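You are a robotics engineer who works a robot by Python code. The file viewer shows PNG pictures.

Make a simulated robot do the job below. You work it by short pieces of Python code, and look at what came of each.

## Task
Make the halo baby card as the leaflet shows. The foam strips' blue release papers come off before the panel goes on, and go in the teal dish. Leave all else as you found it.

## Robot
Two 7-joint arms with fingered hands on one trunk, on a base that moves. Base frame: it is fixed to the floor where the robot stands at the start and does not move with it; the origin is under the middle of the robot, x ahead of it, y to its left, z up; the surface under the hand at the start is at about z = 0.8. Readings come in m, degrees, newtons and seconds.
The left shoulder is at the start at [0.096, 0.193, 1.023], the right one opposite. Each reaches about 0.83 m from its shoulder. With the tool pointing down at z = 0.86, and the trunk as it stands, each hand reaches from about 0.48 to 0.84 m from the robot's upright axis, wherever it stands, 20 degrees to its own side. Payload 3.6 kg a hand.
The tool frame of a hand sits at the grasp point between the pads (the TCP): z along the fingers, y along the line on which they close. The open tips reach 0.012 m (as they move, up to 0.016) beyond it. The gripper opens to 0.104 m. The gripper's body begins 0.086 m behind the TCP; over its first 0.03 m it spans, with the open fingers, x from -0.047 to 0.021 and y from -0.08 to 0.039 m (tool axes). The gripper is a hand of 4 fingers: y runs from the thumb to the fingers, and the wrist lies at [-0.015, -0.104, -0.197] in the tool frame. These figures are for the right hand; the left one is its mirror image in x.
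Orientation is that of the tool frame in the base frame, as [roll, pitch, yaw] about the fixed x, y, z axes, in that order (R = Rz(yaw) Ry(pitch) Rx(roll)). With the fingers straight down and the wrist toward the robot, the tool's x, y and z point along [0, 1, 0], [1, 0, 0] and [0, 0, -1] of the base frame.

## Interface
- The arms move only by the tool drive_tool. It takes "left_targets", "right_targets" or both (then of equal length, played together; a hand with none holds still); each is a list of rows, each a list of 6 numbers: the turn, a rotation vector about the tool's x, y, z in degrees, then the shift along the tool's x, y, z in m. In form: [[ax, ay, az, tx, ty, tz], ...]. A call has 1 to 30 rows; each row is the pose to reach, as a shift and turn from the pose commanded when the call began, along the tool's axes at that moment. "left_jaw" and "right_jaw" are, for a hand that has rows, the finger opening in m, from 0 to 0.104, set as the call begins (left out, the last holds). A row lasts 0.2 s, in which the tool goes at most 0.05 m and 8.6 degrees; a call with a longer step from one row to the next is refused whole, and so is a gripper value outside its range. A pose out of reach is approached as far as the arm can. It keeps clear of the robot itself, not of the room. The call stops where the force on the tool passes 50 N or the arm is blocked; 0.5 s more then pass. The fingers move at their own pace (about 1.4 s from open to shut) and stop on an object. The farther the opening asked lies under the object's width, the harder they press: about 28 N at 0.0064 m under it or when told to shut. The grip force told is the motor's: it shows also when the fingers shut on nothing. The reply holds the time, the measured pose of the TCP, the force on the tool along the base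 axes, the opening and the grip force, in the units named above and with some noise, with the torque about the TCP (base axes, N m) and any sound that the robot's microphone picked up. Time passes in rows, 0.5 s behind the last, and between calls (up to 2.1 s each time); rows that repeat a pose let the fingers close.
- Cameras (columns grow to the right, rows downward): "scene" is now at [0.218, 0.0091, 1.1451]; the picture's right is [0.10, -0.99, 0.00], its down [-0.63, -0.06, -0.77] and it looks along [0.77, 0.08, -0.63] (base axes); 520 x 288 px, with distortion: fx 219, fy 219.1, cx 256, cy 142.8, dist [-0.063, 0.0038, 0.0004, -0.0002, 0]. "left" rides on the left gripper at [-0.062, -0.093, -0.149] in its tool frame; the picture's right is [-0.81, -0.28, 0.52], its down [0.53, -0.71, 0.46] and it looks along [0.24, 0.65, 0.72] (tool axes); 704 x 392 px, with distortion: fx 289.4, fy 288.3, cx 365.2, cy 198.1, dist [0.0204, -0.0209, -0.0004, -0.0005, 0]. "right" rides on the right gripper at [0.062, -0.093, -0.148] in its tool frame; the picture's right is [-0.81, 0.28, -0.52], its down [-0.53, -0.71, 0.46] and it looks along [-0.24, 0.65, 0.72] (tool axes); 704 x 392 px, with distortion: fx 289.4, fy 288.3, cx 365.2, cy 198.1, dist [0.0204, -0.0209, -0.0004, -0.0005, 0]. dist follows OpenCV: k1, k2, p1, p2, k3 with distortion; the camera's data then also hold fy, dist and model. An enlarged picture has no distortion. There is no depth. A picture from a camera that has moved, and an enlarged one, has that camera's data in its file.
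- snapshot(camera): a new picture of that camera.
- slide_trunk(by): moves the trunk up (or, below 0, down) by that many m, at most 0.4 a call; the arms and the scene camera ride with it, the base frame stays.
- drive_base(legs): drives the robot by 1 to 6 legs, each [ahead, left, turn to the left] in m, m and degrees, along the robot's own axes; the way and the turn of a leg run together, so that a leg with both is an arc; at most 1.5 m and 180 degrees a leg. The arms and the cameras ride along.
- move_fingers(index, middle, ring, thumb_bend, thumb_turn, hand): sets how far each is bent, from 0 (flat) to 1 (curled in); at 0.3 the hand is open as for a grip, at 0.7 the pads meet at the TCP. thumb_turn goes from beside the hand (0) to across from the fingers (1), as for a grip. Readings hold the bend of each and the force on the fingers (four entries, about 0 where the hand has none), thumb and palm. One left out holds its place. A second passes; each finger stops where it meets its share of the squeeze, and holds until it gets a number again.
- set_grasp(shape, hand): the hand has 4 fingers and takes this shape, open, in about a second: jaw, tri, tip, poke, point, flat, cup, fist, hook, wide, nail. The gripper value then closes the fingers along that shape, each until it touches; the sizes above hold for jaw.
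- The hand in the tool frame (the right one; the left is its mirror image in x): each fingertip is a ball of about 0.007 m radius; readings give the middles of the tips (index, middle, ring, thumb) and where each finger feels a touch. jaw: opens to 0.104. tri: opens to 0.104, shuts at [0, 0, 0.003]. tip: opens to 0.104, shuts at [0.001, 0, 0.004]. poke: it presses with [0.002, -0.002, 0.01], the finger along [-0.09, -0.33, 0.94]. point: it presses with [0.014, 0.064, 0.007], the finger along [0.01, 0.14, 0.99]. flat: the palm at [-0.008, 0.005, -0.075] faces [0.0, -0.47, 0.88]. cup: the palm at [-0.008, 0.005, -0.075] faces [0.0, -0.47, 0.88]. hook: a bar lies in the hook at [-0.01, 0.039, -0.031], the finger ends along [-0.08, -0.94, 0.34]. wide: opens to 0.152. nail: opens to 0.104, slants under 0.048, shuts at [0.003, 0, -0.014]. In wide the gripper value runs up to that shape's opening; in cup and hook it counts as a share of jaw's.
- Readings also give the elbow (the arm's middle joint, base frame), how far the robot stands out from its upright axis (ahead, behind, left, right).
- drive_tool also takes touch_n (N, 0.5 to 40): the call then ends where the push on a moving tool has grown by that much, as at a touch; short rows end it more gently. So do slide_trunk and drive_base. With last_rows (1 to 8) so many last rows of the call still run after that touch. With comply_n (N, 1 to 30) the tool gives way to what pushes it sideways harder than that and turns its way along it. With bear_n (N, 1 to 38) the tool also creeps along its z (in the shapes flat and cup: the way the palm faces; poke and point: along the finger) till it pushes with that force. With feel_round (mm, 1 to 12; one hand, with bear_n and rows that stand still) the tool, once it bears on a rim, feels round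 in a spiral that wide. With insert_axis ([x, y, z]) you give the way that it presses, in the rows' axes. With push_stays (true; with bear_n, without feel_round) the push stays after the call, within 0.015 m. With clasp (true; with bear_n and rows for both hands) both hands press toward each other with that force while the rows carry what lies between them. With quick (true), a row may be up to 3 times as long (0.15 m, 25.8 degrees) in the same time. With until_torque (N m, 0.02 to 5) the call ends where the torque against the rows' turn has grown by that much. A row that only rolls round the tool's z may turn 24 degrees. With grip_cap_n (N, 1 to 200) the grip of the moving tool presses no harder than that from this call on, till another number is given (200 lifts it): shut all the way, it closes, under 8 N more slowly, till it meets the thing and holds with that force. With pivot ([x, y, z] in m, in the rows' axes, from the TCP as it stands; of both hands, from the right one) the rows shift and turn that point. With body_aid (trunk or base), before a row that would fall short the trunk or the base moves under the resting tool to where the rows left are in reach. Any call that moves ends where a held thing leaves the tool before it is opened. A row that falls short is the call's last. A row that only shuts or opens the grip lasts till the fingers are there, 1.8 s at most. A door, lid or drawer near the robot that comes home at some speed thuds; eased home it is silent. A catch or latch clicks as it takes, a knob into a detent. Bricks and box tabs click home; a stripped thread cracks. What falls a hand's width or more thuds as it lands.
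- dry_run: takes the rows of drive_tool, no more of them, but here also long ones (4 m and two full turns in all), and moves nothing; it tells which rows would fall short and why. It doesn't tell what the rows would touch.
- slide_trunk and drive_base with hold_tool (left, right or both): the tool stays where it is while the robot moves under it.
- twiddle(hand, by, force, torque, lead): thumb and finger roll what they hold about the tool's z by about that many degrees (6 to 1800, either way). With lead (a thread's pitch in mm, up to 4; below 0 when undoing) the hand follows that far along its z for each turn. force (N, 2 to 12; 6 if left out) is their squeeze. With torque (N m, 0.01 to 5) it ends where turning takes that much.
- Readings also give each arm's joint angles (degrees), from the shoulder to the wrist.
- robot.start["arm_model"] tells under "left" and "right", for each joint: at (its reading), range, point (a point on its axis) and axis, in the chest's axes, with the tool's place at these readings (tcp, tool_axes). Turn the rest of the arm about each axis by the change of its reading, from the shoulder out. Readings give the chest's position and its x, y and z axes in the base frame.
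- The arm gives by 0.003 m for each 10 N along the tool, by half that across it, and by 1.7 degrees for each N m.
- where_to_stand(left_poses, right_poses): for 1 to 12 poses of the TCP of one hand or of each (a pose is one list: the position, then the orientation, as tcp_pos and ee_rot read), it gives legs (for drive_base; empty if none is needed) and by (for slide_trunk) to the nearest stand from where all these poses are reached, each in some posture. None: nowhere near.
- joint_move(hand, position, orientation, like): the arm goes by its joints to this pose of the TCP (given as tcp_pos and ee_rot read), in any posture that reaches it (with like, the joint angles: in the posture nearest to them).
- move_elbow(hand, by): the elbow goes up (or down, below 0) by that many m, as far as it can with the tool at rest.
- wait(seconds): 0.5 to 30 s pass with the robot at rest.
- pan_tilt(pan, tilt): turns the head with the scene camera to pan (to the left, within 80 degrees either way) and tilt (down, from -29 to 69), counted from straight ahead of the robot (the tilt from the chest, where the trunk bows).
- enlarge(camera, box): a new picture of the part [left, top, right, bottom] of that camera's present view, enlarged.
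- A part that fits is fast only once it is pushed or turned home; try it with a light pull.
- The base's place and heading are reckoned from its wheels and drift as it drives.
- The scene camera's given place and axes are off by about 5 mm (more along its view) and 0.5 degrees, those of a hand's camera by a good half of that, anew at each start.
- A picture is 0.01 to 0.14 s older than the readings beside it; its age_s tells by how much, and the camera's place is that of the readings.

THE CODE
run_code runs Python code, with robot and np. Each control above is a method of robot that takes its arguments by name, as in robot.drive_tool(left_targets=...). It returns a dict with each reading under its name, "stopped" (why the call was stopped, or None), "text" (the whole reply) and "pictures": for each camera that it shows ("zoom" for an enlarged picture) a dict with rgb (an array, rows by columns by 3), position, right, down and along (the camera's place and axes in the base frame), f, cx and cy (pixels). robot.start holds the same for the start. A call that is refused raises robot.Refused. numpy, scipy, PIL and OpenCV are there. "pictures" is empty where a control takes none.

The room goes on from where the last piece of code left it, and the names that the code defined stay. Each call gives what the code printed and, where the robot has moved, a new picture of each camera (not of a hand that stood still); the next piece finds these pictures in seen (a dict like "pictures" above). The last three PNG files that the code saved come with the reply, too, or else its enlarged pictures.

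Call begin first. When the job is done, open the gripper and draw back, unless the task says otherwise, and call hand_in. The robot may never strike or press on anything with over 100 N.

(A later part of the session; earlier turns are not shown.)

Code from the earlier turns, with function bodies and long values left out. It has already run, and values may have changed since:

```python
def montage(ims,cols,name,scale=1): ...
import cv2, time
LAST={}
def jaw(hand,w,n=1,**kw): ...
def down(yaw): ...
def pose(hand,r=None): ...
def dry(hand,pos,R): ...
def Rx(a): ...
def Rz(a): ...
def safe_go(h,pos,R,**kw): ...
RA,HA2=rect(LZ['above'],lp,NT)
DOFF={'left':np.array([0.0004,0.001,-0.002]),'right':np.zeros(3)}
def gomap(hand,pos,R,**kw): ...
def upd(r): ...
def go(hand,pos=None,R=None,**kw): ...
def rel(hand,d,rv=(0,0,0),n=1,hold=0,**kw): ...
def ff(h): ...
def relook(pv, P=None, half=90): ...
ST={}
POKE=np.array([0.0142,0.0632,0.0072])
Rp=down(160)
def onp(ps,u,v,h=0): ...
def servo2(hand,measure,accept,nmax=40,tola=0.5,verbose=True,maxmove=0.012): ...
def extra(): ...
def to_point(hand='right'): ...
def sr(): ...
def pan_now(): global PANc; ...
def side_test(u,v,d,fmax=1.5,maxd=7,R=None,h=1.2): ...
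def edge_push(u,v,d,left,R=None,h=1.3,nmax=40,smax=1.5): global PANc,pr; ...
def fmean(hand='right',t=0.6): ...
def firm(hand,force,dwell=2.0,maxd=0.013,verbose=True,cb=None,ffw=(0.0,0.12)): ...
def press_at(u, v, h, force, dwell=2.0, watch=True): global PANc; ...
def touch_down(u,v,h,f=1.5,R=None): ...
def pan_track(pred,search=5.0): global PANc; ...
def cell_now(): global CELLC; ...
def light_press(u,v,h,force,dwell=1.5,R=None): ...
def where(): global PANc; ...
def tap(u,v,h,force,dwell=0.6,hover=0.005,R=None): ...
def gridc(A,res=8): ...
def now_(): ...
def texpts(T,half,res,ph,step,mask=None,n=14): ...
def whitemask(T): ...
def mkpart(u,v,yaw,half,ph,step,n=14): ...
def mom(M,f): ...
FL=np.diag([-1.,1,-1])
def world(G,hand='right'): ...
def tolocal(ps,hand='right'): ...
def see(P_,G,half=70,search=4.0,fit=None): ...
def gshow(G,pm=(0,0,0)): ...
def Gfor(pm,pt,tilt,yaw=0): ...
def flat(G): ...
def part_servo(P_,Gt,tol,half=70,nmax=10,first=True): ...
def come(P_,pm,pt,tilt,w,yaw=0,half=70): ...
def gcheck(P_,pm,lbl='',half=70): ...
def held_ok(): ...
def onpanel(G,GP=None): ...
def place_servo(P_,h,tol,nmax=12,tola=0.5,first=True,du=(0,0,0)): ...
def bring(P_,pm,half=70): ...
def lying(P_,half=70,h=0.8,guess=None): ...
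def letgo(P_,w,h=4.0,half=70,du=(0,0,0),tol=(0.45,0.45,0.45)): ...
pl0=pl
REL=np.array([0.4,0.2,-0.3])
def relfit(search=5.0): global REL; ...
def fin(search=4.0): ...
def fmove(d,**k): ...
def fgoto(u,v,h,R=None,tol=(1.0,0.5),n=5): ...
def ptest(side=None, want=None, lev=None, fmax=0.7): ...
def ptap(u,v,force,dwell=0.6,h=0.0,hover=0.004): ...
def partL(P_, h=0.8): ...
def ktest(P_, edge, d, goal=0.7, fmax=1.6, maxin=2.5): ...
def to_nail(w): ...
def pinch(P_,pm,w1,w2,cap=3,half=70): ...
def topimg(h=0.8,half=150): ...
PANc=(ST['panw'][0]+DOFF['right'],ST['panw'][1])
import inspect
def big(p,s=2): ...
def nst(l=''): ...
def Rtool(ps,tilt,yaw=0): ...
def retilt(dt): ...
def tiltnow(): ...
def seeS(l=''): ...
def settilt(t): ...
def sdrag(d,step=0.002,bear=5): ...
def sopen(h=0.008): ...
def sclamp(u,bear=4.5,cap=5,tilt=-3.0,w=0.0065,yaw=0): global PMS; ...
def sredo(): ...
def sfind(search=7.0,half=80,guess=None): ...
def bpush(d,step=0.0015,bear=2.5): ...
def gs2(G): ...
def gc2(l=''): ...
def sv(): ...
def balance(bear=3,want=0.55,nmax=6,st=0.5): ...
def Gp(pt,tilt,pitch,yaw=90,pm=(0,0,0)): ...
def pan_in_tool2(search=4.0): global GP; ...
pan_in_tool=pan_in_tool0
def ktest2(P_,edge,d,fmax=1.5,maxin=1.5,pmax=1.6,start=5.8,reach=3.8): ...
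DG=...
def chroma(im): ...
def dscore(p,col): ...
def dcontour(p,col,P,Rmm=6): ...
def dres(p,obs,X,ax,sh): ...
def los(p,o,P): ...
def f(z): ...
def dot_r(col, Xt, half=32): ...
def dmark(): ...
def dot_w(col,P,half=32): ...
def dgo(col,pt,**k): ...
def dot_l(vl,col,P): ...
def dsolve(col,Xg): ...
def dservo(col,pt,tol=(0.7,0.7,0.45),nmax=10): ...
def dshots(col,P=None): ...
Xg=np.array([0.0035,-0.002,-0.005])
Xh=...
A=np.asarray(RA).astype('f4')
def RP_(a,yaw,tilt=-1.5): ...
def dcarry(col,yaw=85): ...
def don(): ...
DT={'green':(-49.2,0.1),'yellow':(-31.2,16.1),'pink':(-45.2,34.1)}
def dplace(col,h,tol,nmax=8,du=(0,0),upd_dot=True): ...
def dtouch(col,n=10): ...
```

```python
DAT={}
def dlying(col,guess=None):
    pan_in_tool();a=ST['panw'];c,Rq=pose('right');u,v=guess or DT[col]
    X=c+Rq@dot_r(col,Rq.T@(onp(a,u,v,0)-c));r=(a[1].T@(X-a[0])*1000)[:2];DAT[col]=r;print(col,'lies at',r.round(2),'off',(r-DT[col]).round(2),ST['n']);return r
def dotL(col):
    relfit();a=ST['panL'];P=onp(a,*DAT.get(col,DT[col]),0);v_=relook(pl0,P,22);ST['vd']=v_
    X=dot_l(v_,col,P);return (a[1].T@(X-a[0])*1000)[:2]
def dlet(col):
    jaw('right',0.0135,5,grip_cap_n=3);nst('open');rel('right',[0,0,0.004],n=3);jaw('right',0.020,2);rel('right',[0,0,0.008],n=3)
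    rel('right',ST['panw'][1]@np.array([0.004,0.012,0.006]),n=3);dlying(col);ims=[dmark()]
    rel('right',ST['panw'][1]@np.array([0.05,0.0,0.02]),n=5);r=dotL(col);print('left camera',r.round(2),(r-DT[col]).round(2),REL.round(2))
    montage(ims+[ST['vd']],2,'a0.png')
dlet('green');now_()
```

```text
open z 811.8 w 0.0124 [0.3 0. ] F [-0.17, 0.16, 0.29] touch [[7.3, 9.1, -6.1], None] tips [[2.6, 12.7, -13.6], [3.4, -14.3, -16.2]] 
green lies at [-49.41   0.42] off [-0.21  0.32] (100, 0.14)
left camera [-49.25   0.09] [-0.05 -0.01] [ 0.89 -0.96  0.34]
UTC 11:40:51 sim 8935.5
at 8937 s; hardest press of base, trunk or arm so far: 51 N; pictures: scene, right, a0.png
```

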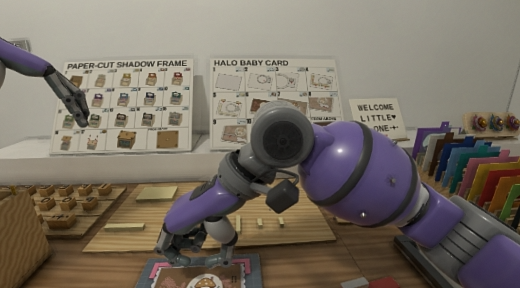

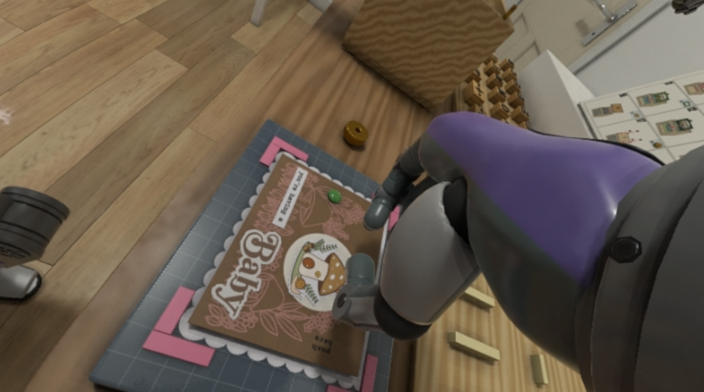

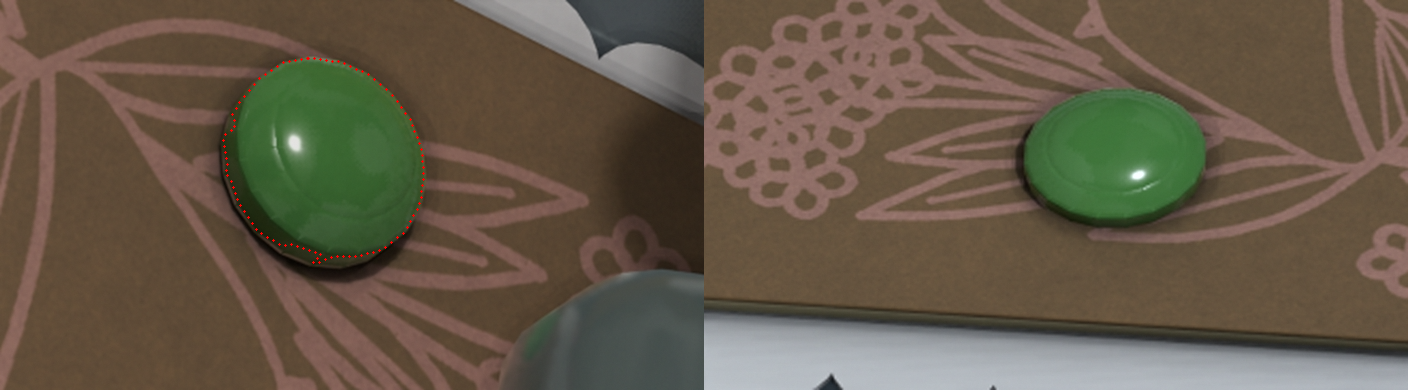

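```python
def dpress(col,force=7):
    u,v=DAT[col];t=fgoto(u+0.8,v,7.0,tol=(0.8,0.9));print(t.round(2))
    D=0.0035+0.001+force*0.0008
    rel('right',[0,-0.1*D,-D],n=int(D/0.0012),touch_n=force-1.5);x=extra();f=fmean('right',0.8);x+=extra()
    for k in range(4):
        if f[2]>0.85*force: break
        d=min(0.004,(force-f[2])*0.0007);rel('right',[0,-0.12*d+f[1]*0.00015,-d],n=2);f=fmean('right',0.8);x+=extra()
    print(f.round(1),LAST.get('right_touch',[None])[0],[s for s in x if not s.startswith('stopped')],fin().round(1))
    d=f[2]*0.0008;rel('right',[0,0.12*d,d+0.001],n=max(3,int(d/0.003)));rel('right',[0,0,0.006],n=2)
    rel('right',ST['panw'][1]@np.array([0.03,0,0.02]),n=4);r=dotL(col);DAT[col]=r;print(col,r.round(2),(r-DT[col]).round(2),REL.round(2))
safe_go('right',[0.40,-0.05,0.87],down(160));to_point();print(fin(7.0))
dpress('green');now_()
```

```text
right t=8940.7 pos=[0.4012, -0.0508, 0.8728] rot=[179.7, -0.1, 160.0] F=[-0.2, -0.3, 0.6] w=0.0188 gf=0.1 ff=[0.0, 0.0, 0.0, 0.1, 0.0, 0.1]
   err [ 0.0012 -0.0008  0.0028]
[ 4.1963 31.6026 49.625 ]
right t=8945.7 pos=[0.3756, 0.0078, 0.8394] rot=[-179.8, 0.0, 160.1] F=[-0.3, -0.2, 0.6] w=0.0002 gf=0.0 ff=[0.0, 0.1, 0.0, 0.1, 0.1, 0.0]
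   err [-0.0009  0.0022 -0.0024]
[-48.87   0.24   6.49]
[ 0.4 -0.6  7.2] [0.0135, 0.0619, 0.0046] [] [-50.1   0.3   3.9]
green [-49.21   0.05] [-0.01 -0.05] [ 3.84 -2.1   0.46]
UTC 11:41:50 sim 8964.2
at 8966 s; hardest press of base, trunk or arm so far: 51 N; pictures: scene, right, 19679_zoom.png, 19683_zoom.png, 19684_zoom.png
```

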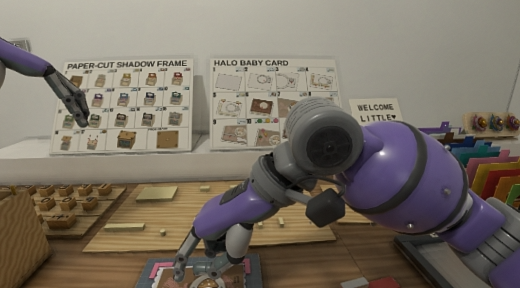

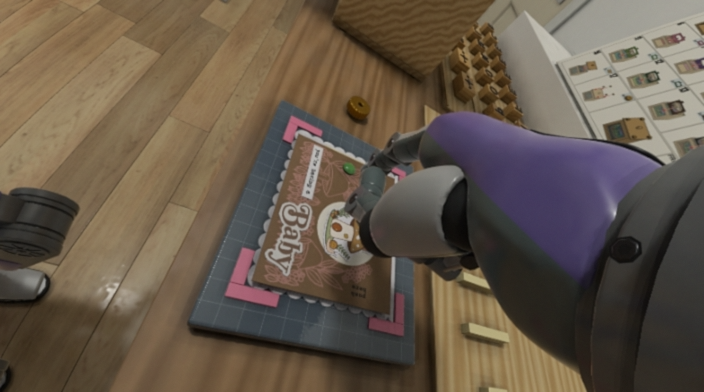

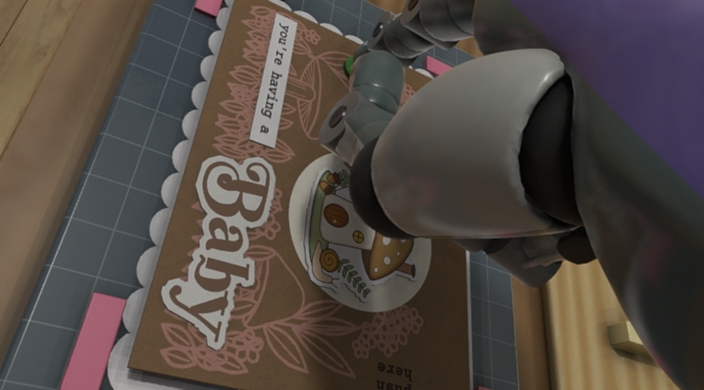

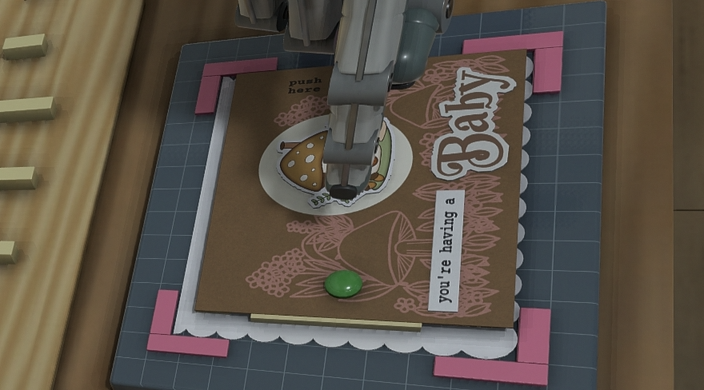

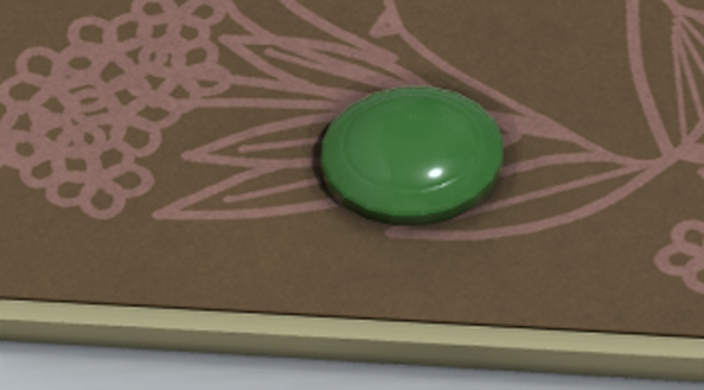

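```python
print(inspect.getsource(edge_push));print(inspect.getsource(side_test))
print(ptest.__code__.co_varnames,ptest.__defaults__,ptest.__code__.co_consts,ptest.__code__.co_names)
print(ptest(0),REL.round(2));now_()
```

```text
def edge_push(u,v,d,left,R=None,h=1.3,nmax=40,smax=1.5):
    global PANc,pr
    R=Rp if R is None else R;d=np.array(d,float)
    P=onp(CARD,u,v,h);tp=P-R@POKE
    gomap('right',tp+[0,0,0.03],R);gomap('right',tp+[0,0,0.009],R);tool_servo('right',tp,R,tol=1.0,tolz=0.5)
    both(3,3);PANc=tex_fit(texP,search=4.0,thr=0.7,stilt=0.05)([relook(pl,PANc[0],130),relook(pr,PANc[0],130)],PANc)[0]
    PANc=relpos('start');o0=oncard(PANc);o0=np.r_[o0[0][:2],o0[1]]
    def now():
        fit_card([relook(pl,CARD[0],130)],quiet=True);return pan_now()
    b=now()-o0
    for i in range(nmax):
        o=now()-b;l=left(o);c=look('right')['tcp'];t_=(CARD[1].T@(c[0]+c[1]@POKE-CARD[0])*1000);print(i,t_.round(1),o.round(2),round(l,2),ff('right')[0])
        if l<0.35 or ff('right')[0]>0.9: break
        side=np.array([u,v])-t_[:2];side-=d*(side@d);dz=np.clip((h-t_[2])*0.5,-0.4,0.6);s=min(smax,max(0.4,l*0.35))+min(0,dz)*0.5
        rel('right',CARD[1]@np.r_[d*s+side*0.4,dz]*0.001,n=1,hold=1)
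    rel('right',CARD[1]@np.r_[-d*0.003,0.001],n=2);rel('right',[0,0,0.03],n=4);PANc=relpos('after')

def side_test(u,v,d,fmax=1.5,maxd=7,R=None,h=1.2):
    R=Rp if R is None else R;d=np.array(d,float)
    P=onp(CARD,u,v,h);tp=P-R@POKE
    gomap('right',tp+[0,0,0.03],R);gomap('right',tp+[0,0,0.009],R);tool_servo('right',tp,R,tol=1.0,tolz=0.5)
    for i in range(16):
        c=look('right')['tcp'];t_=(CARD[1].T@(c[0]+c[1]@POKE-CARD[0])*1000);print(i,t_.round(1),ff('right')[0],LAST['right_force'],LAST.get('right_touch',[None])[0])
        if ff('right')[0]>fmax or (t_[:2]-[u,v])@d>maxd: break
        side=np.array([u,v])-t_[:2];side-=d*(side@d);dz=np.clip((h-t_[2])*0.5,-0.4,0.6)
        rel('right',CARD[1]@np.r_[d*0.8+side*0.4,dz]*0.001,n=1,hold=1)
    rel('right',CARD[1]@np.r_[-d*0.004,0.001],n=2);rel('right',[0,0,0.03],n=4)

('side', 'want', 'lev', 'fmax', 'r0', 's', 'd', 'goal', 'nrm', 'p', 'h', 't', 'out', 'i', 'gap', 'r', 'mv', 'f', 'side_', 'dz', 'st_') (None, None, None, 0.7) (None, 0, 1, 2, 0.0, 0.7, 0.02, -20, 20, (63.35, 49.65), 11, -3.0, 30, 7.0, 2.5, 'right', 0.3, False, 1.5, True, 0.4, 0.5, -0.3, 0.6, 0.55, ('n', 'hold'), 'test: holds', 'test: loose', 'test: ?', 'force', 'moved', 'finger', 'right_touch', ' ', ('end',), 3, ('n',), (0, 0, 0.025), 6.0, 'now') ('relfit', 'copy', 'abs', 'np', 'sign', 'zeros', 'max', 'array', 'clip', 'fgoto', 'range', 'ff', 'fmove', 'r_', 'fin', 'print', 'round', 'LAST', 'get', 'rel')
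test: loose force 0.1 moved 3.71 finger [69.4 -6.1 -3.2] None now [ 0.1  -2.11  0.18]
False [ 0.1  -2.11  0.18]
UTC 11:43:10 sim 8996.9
at 8999 s; hardest press of base, trunk or arm so far: 51 N; pictures: scene, right, 19714_zoom.png, 19717_zoom.png, 19718_zoom.png
```

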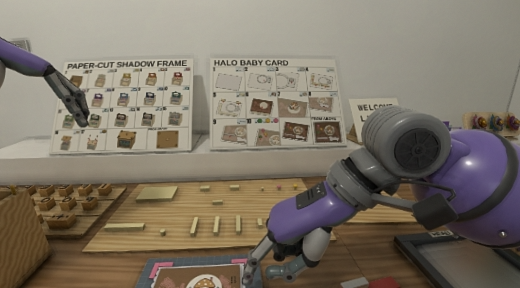

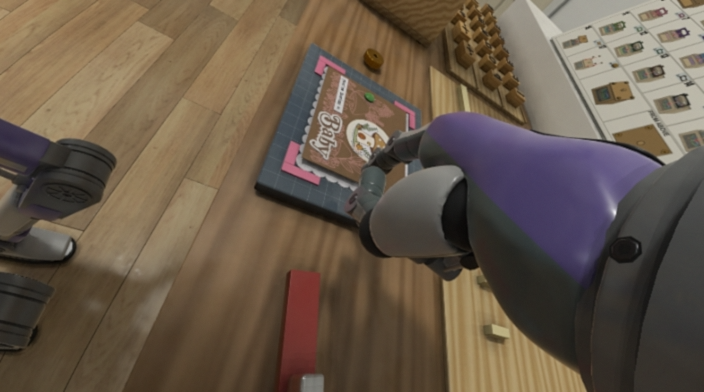

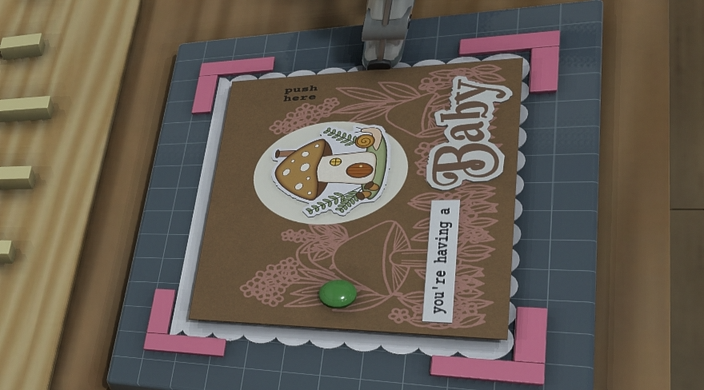

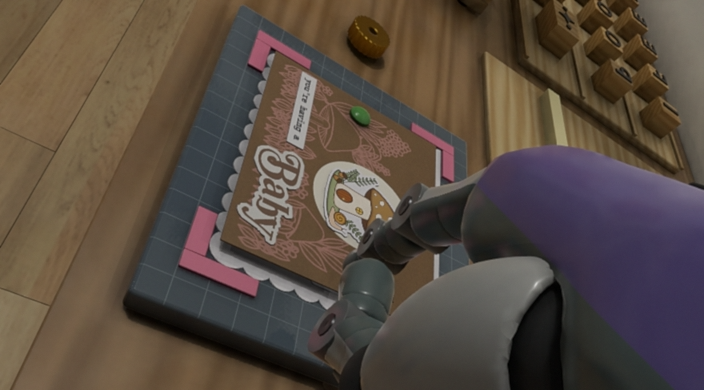

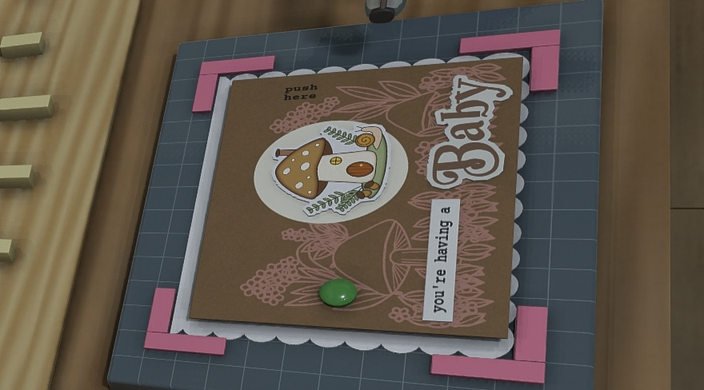

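```python
def npush(side,goal=0.0,lev=None,fmax=0.8,h=-2.8,sgn=None):
    # edge push by the left camera alone; side 0: along u, 1: along v
    r0=relfit().copy();s=sgn or -np.sign(r0[side]-goal);d=np.zeros(2);d[side]=s;nrm=np.array([-d[1],d[0]])
    if lev is None: lev=float(np.clip(r0[2]*12/max(0.7,abs(r0[side]-goal)),-20,20))
    p=-d*((63.35,49.65)[side]+10.5)+nrm*lev;a=ST['panw']
    go('right',onp(a,p[0],p[1],25)-Rp@POKE,Rp)
    try: fin(6.0)
    except RuntimeError: pass
    a=ST['panw'];tt=lambda:a[1].T@(pose('right')[0]+pose('right')[1]@POKE-a[0])*1000
    fmove(np.r_[p,h+4]-tt(),n=4);fmove(np.r_[p,h]-tt(),n=3,touch_n=1.5);out=None
    for i in range(30):
        r=relfit();t=tt();f=ff('right')[0];left=(goal-r[side])*s
        if left<0.3: out=False;break
        if f>fmax and t[2]>h-0.6: out=True;break
        if (t[:2]-p)@d>8+abs(r0[side]-goal): break
        mv=abs(r[side]-r0[side])>0.1;st_=np.clip(left*0.5,0.4,0.8) if (mv or (t[:2]-p)@d>2) else 1.0
        fmove(np.r_[d*st_+nrm*((p-t[:2])@nrm)*0.3,0.6 if f>0.3 else np.clip((h-t[2])*0.5,-0.4,0.5)],n=1,hold=1)
    print('push:',out,'force',f,'finger',t.round(1),'lev',round(lev,1));fmove(np.r_[-d*3,1],n=2);rel('right',[0,0,0.03],n=3);print(relfit().round(2));return out
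npush(1);now_()
```

```text
push: False force 0.1 finger [ -1.3 -55.   -3.8] lev 1.0
[-0.21  0.06 -0.12]
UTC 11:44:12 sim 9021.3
at 9022 s; hardest press of base, trunk or arm so far: 51 N; pictures: scene, right, 19735_zoom.png, 19737_zoom.png, 19740_zoom.png
```

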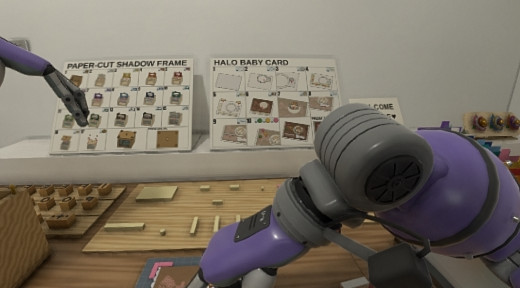

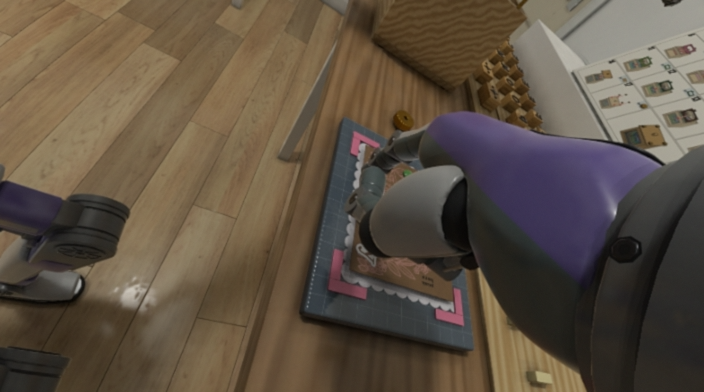

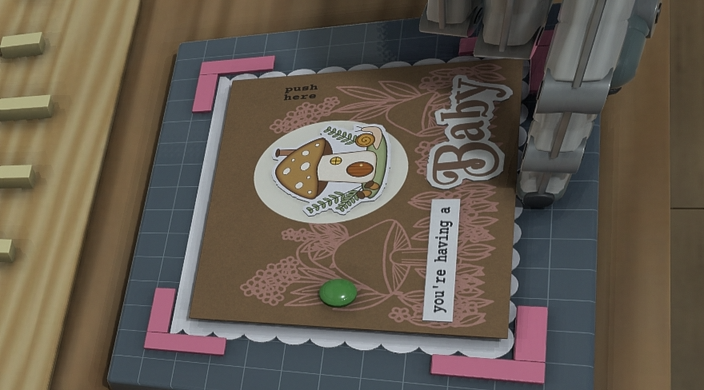

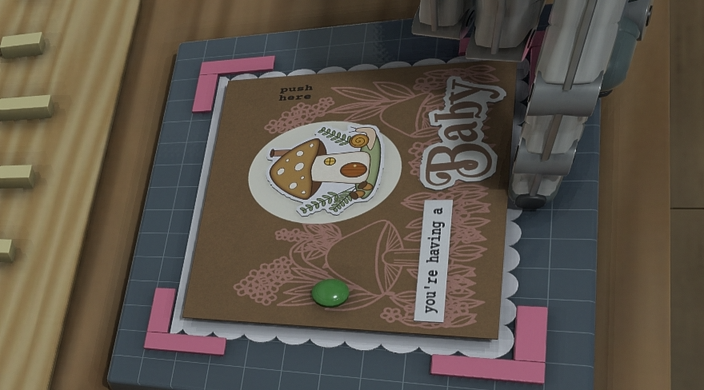

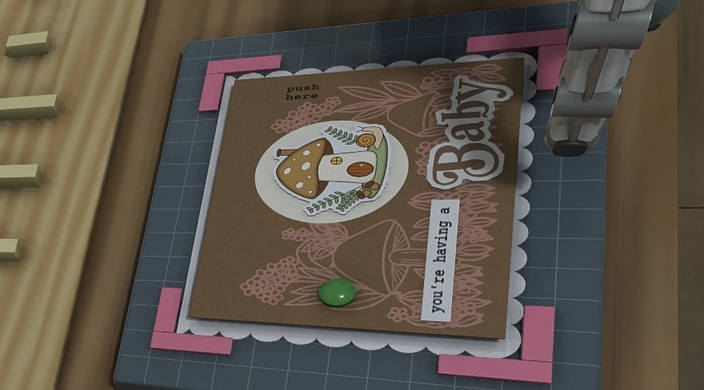

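```python
safe_go('right',[0.42,-0.10,0.875],down(140));to_nail(0.024)
RD=Rtool((DG['green'],Rz(-97.2)),-2.5)
def dcome(col):
    jaw('right',0.020,3,grip_cap_n=3)
    safe_go('right',DG[col]+[0,0.0,0.05]-RD@np.array([0.02,0,0]),RD);DG[col]=dot_w(col,DG[col]);print(DG[col],ST['n']);ims=[dmark()]
    dgo(col,(3,2,14));DG[col]=dot_w(col,DG[col]);print(DG[col],ST['n'])
    dgo(col,(3,-0.9,2),step=0.005);DG[col]=dot_w(col,DG[col]);print(DG[col],ST['n'])
    c,Rq=pose('right');X=dsolve(col,Rq.T@(DG[col]-c));print((X*1000).round(2),ST['ds']);ST['X']=X
    vl=ST['vl2'];im=np.asarray(vl['rgb']).copy()
    for q_ in ST['ol'][0]: cv2.circle(im,tuple(int(round(x)) for x in q_),1,(255,0,0),-1)
    montage(ims+[dmark(),{'rgb':im}],2,'a0.png')
dcome('yellow')
```

```text
right t=9033.8 pos=[0.6399, -0.2508, 0.8658] rot=[177.7, -0.1, 82.5] F=[0.7, -0.1, -0.3] w=0.0199 gf=0.1 ff=[0.1, 0.0, 0.0, 0.0, 0.0, 0.1]
   err [-0.0026  0.001   0.0017]
[ 0.6448 -0.2277  0.8141] (103, 0.05)
[ 0.6462 -0.2287  0.8141] (82, 0.13)
[ 0.6457 -0.2294  0.8141] (76, 0.19)
[ 2.2  -2.17  2.12] [[0.54, 0.09, 0.85]]
at 9039 s; hardest press of base, trunk or arm so far: 51 N; pictures: scene, right, a0.png
```

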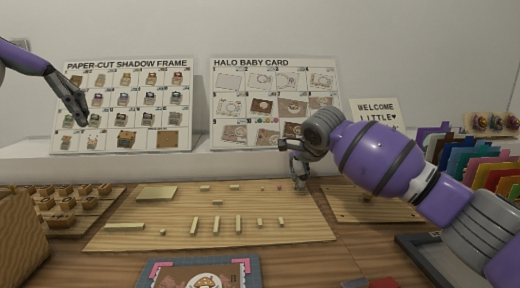

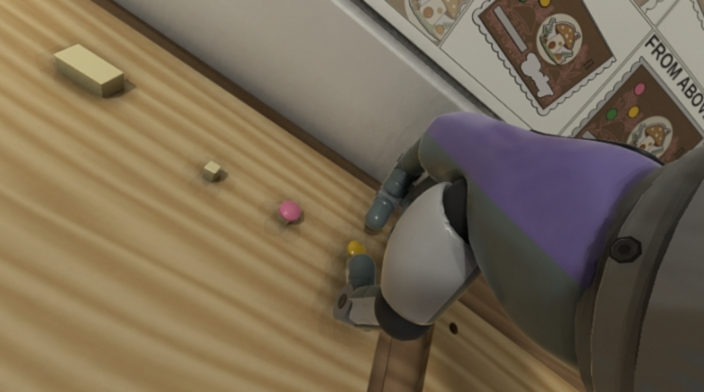

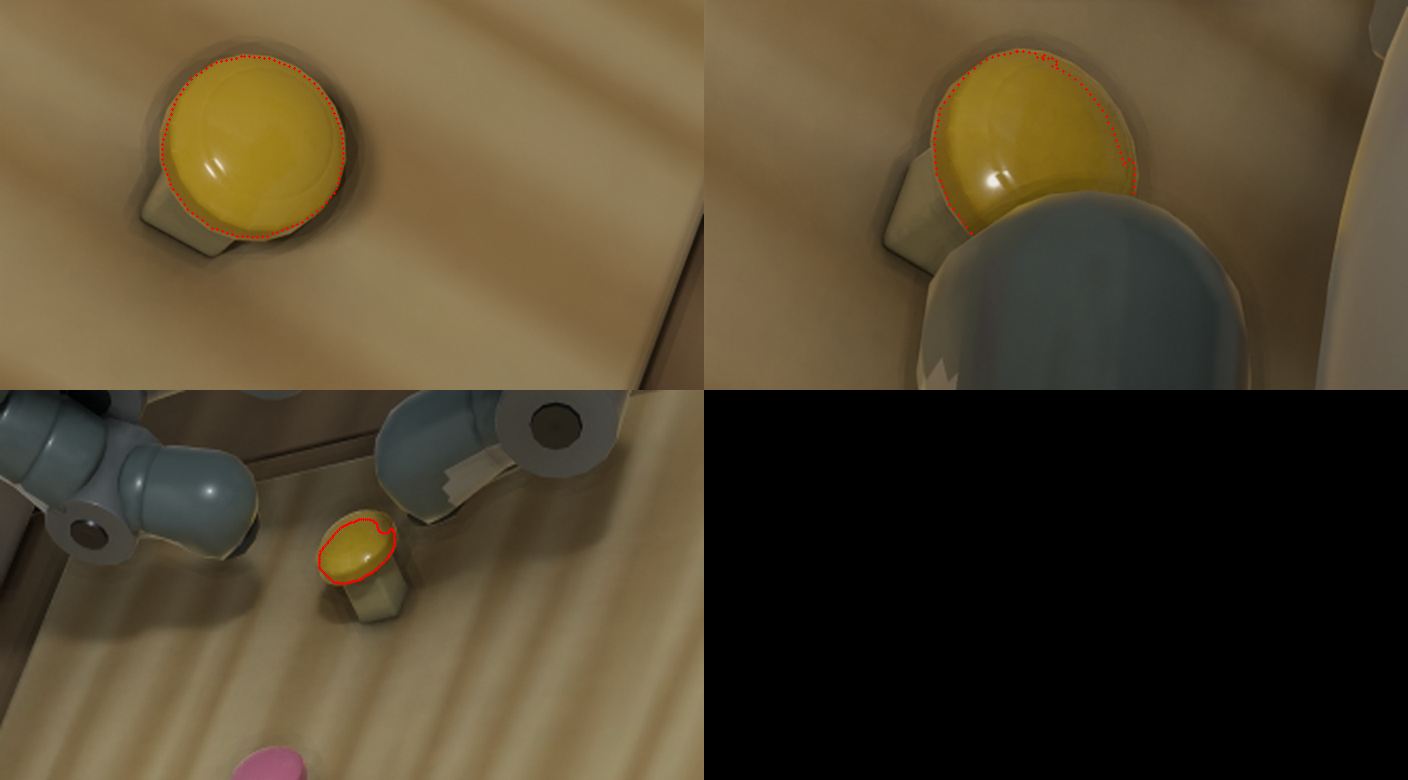

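```python
def dscore(p,col):
    c=chroma(p['rgb']);r,g,b=c[...,0],c[...,1],c[...,2]
    return {'green':g-np.maximum(r,b*1.15),'pink':np.minimum(b-g*0.93,r-g-0.03),'yellow':np.minimum((g-b)*0.5-0.088,r-b)}[col]
exec(inspect.getsource(dsolve).replace('mx<0.8','mx<0.7'))
def lmark():
    im=np.asarray(ST['vl2']['rgb']).copy()
    for q_ in ST['ol'][0]: cv2.circle(im,tuple(int(round(x)) for x in q_),1,(255,0,0),-1)
    return {'rgb':im}
dgo('yellow',(3,-0.9,-4),step=0.003)
dservo('yellow',(3,-0.9,-5.8));nst()
montage([dmark(),lmark()],2,'a0.png')
```

```text
0 [ 1.09 -0.67  0.87] [-0.01 -0.1   0.3 ] [0. 0.] 0.6
   1 [-0.6   0.29  0.26] [-0.01 -0.1   0.3 ] [0.  0.1] 0.7
servo ok after 1 [-0.6   0.29  0.26] [-0.01 -0.1   0.3 ]
[ 2.4  -1.2  -5.55] [[0.71, 0.27, 0.86]] (85, 0.07)
 z 807.9 w 0.0199 [0.  0.1] F [-0.1, 0.9, 0.7] touch None tips [[3.4, 16.4, -14.4], [1.7, -18.0, -14.7]]
at 9046 s; hardest press of base, trunk or arm so far: 51 N; pictures: scene, right, a0.png
```

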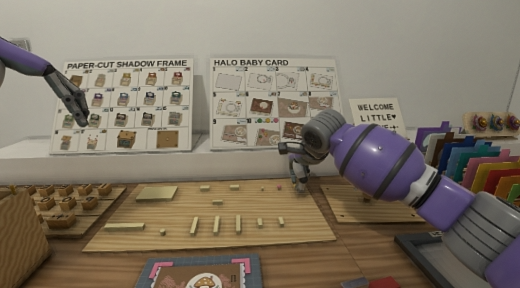

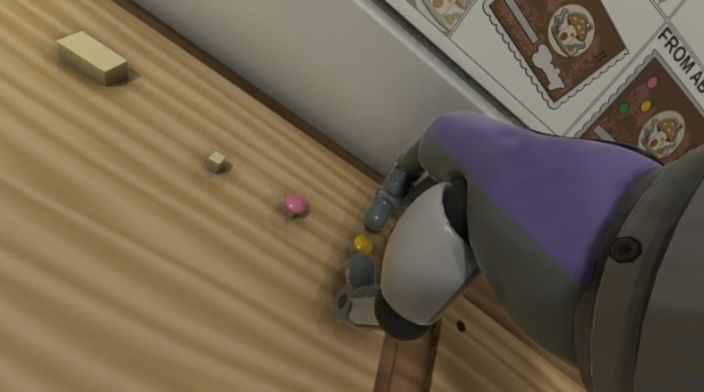

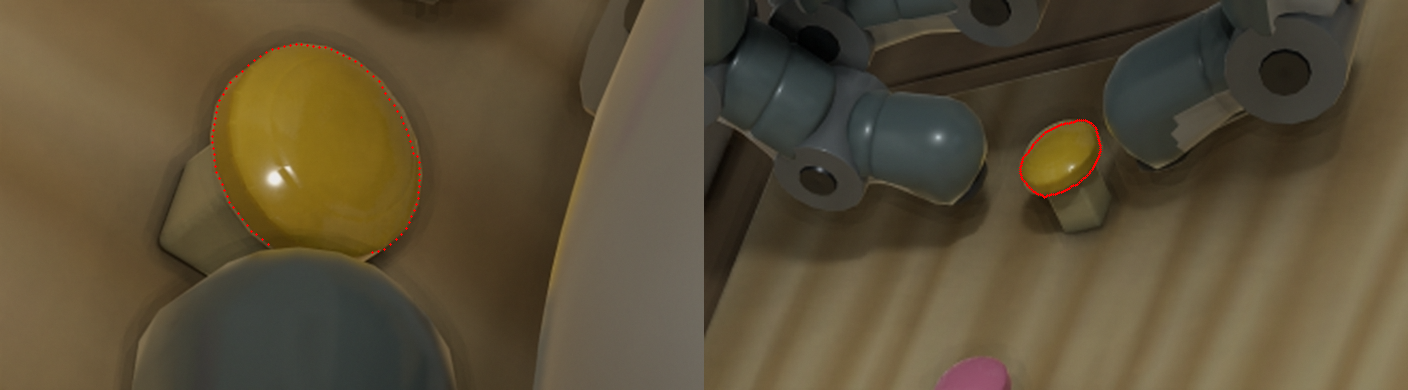

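```python
def dgrab(col):
    jaw('right',0.015,4,grip_cap_n=3);nst('near');jaw('right',0.0035,8,grip_cap_n=3);nst('shut');ims=dshots(col)
    if ff('right')[[0,4]].min()<0.4: jaw('right',0.0035,4,grip_cap_n=3);nst('shut')
    for k in range(3):
        if ff('right')[[0,4]].min()<0.4: break
        rel('right',[0,0,0.0012],n=2,hold=1);nst('up')
    Xg=np.array([0.0035,-0.002,-0.005])
    for k in range(3):
        ST['Xh']=dot_r(col,Xg);print((ST['Xh']*1000).round(2),ST['n'])
        if k<2: upd(robot.wait(seconds=2.5))
    nst('wait');montage(ims+[dmark(),dshots(col)[1]],2,'a0.png')
dgrab('yellow')
```

```text
near z 807.9 w 0.0146 [0.1 0. ] F [-0.01, -0.05, 0.08] touch None tips [[3.4, 14.8, -13.1], [1.8, -15.0, -15.1]] 
shut z 808.4 w 0.007 [3.6 1. ] F [1.19, -0.33, 1.21] touch [[2.4, 5.4, -8.2], [3.1, -6.8, -8.0]] tips [[2.4, 10.1, -13.9], [2.0, -12.8, -16.0]] 
up z 809.8 w 0.0069 [2.7 1.4] F [0.8, 0.2, 1.0] touch [[3.4, 4.0, -8.4], [2.6, -7.5, -8.0]] tips [[2.6, 9.1, -13.0], [2.0, -12.8, -16.0]] 
up z 811.2 w 0.0058 [2.  2.1] F [0.5, 0.3, 0.8] touch [[4.2, 3.8, -7.5], [4.4, -7.7, -8.9]] tips [[3.7, 9.7, -13.1], [3.2, -13.6, -14.7]] 
up z 811.3 w 0.0051 [2.6 2.6] F [-0.9, 0.6, 0.4] touch [[5.2, 4.3, -6.8], [3.8, -7.9, -7.5]] tips [[3.7, 9.7, -13.1], [2.3, -12.6, -15.1]] 
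[ 4.16 -3.02 -5.  ] (54, 0.14)
[ 4.13 -2.94 -5.  ] (56, 0.12)
[ 4.14 -2.94 -5.  ] (56, 0.13)
wait z 811.2 w 0.0051 [2.7 2.7] F [-0.07, 0.05, -0.02] touch [[4.7, 4.7, -6.9], [4.1, -7.6, -7.5]] tips [[3.7, 9.7, -13.1], [2.3, -12.6, -15.1]]
at 9065 s; hardest press of base, trunk or arm so far: 51 N; pictures: scene, right, a0.png
```

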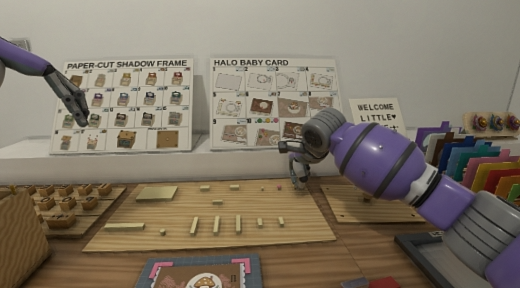

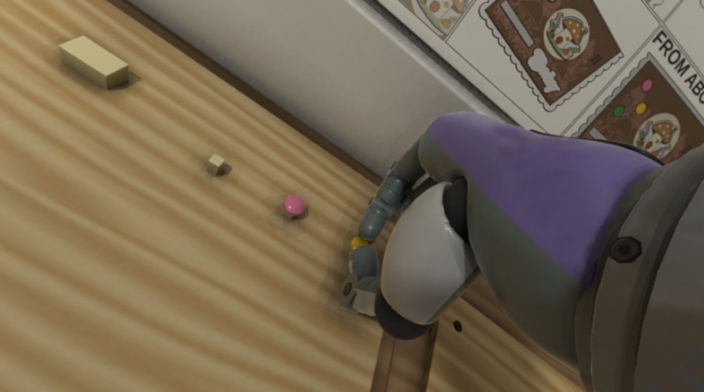

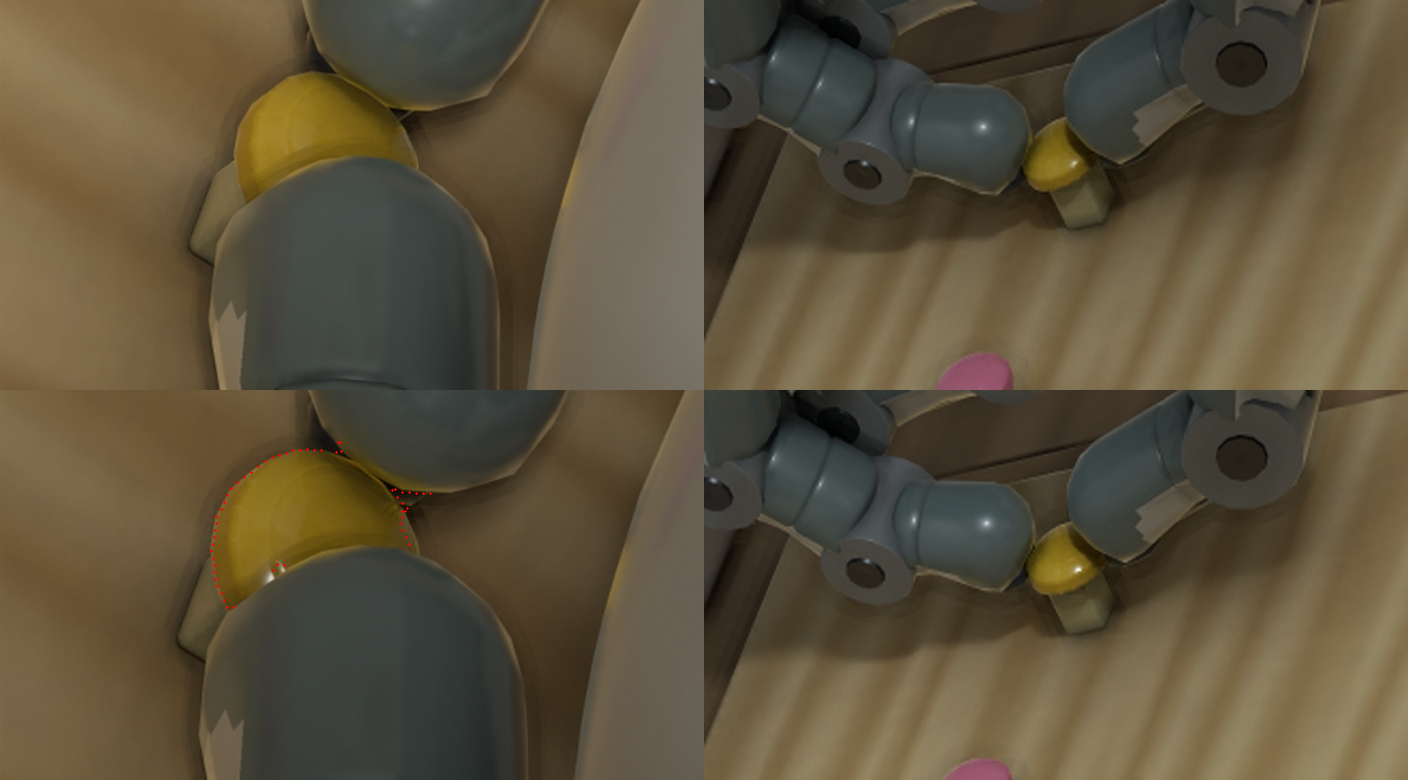

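```python
def RP_(a,yaw,tilt=-2.0): return a[1]@Rz(yaw)@FL@Rx(tilt)
dcarry('yellow')
dplace('yellow',6,(1,1,1.2),4);dplace('yellow',2.5,(0.55,0.55,0.8),8,du=(0.1,0));print(ST['Xh']*1000,ST['n'],ST['np'])
t=dtouch('yellow');ST['Xh']=dot_r('yellow',ST['Xh']);print((ST['Xh']*1000).round(2),ST['n'],don().round(2))
montage([dmark(),ST['vp']],2,'a0.png')
```

```text
z 826.2 w 0.0051 [2.6 2.6] F [-0.2, -1.1, -0.7] touch [[3.7, 4.2, -7.2], [4.0, -8.4, -6.6]] tips [[3.7, 9.7, -13.1], [2.3, -12.6, -15.1]] 
[ 3.8  -3.15 -5.  ] (53, 0.28)
[-29.61  17.39  14.96] (9, np.float64(0.04))
   0 [1.7  1.36 9.02] [0. 0. 0.] [2.6 2.6] -0.7
   1 [-0.58 -1.16  3.53] [0. 0. 0.] [2.5 2.6] 0.0
   2 [ 0.96 -0.17  0.71] [0. 0. 0.] [2.5 2.6] 0.7
servo ok after 2 [ 0.96 -0.17  0.71] [0. 0. 0.]
   0 [ 0.78 -0.21  4.4 ] [0. 0. 0.] [2.5 2.6] 0.7
   1 [-0.32  0.01  1.11] [0. 0. 0.] [2.6 2.5] 0.2
   2 [-0.27 -0.03  0.32] [0. 0. 0.] [2.5 2.7] 0.4
servo ok after 2 [-0.27 -0.03  0.32] [0. 0. 0.]
[ 4.1034 -3.2255 -5.    ] (57, 0.13) (8, np.float64(0.04))
0 [-31.35  16.13   2.8 ] [0.27 0.27 0.09] [2.5 2.6]
1 [-31.36  16.13   2.81] [ 0.2   0.05 -0.07] [2.5 2.5]
2 [-31.33  16.18   1.89] [0.02 0.09 0.09] [2.5 2.6]
3 [-31.39  16.15   1.81] [ 0.16  0.57 -0.06] [2.4 2.6]
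4 [-31.42  16.13   1.43] [-0.06  0.34  1.95] [3.2 2.8]
[ 4.07 -3.15 -5.  ] (50, 0.11) [-31.5   16.18   1.43]
at 9101 s; hardest press of base, trunk or arm so far: 51 N; pictures: scene, right, a0.png
```

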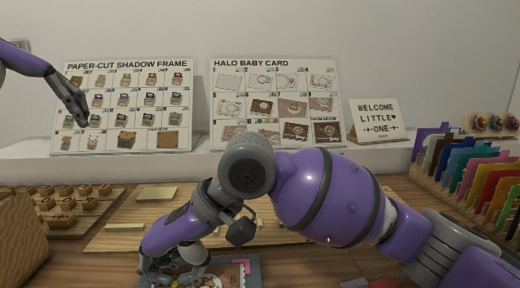

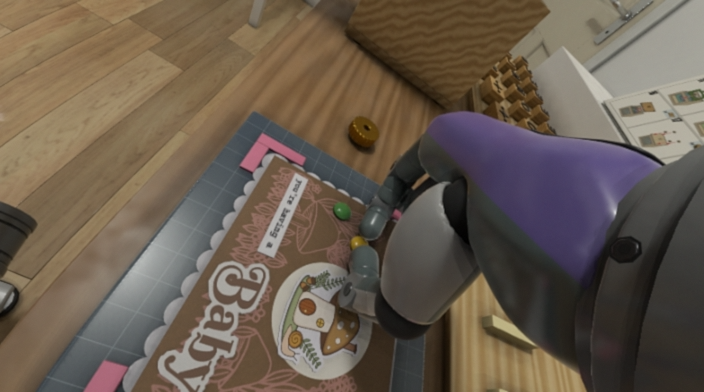

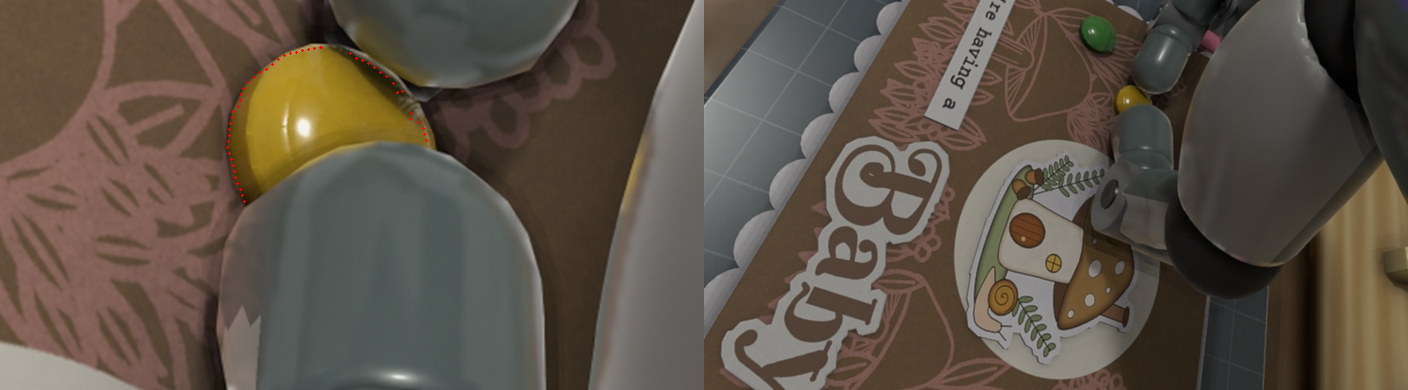

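```python
rel('right',[0,0,0.002],n=2)
dplace('yellow',2.4,(0.45,0.5,0.7),8,du=(0.55,0.1))
t=dtouch('yellow');ST['Xh']=dot_r('yellow',ST['Xh']);print(don().round(2))
dlet('yellow');now_()
```

```text
0 [-0.82 -0.06 -0.37] [0. 0. 0.] [2.6 2.7] -0.1
   1 [-0.72 -0.12 -0.18] [0. 0. 0.] [2.6 2.7] -0.5
   2 [-0.78 -0.08 -0.41] [0. 0. 0.] [2.6 2.6] -0.3
   3 [-0.75 -0.1  -0.37] [0. 0. 0.] [2.5 2.6] -0.8
   4 [-0.69 -0.12 -0.08] [0. 0. 0.] [2.6 2.6] 0.5
   5 [-0.81 -0.04 -0.2 ] [0. 0. 0.] [2.7 2.6] -0.3
   6 [-0.77 -0.09 -0.41] [0. 0. 0.] [2.5 2.6] 0.1
   7 [-0.76 -0.13 -0.26] [0. 0. 0.] [2.5 2.6] -0.4
servo gave up
0 [-31.42  16.09   1.99] [ 0.13 -0.11  0.05] [2.5 2.6]
1 [-31.43  16.11   1.91] [0.24 0.32 0.27] [2.6 2.6]
2 [-31.43  16.11   1.97] [ 0.11  0.23 -0.09] [2.5 2.6]
3 [-31.42  16.15   1.53] [ 0.37  0.12 -0.11] [2.6 2.7]
4 [-31.36  16.16   1.59] [-0.33  0.22  0.36] [2.8 2.7]
5 [-31.39  16.11   1.62] [-0.23 -0.07  0.61] [2.7 2.6]
[-31.47  16.13   1.62]
open z 811.5 w 0.0134 [0. 0.] F [0.06, -0.17, 0.14] touch None tips [[3.4, 14.4, -12.8], [3.0, -15.8, -14.6]] 
yellow lies at [-32.45  16.93] off [-1.25  0.83] (98, 0.14)
card unseen
left camera [-32.7   16.56] [-1.5   0.46] [-0.21  0.06 -0.12]
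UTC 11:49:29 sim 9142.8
at 9145 s; hardest press of base, trunk or arm so far: 51 N; pictures: scene, right, a0.png
```

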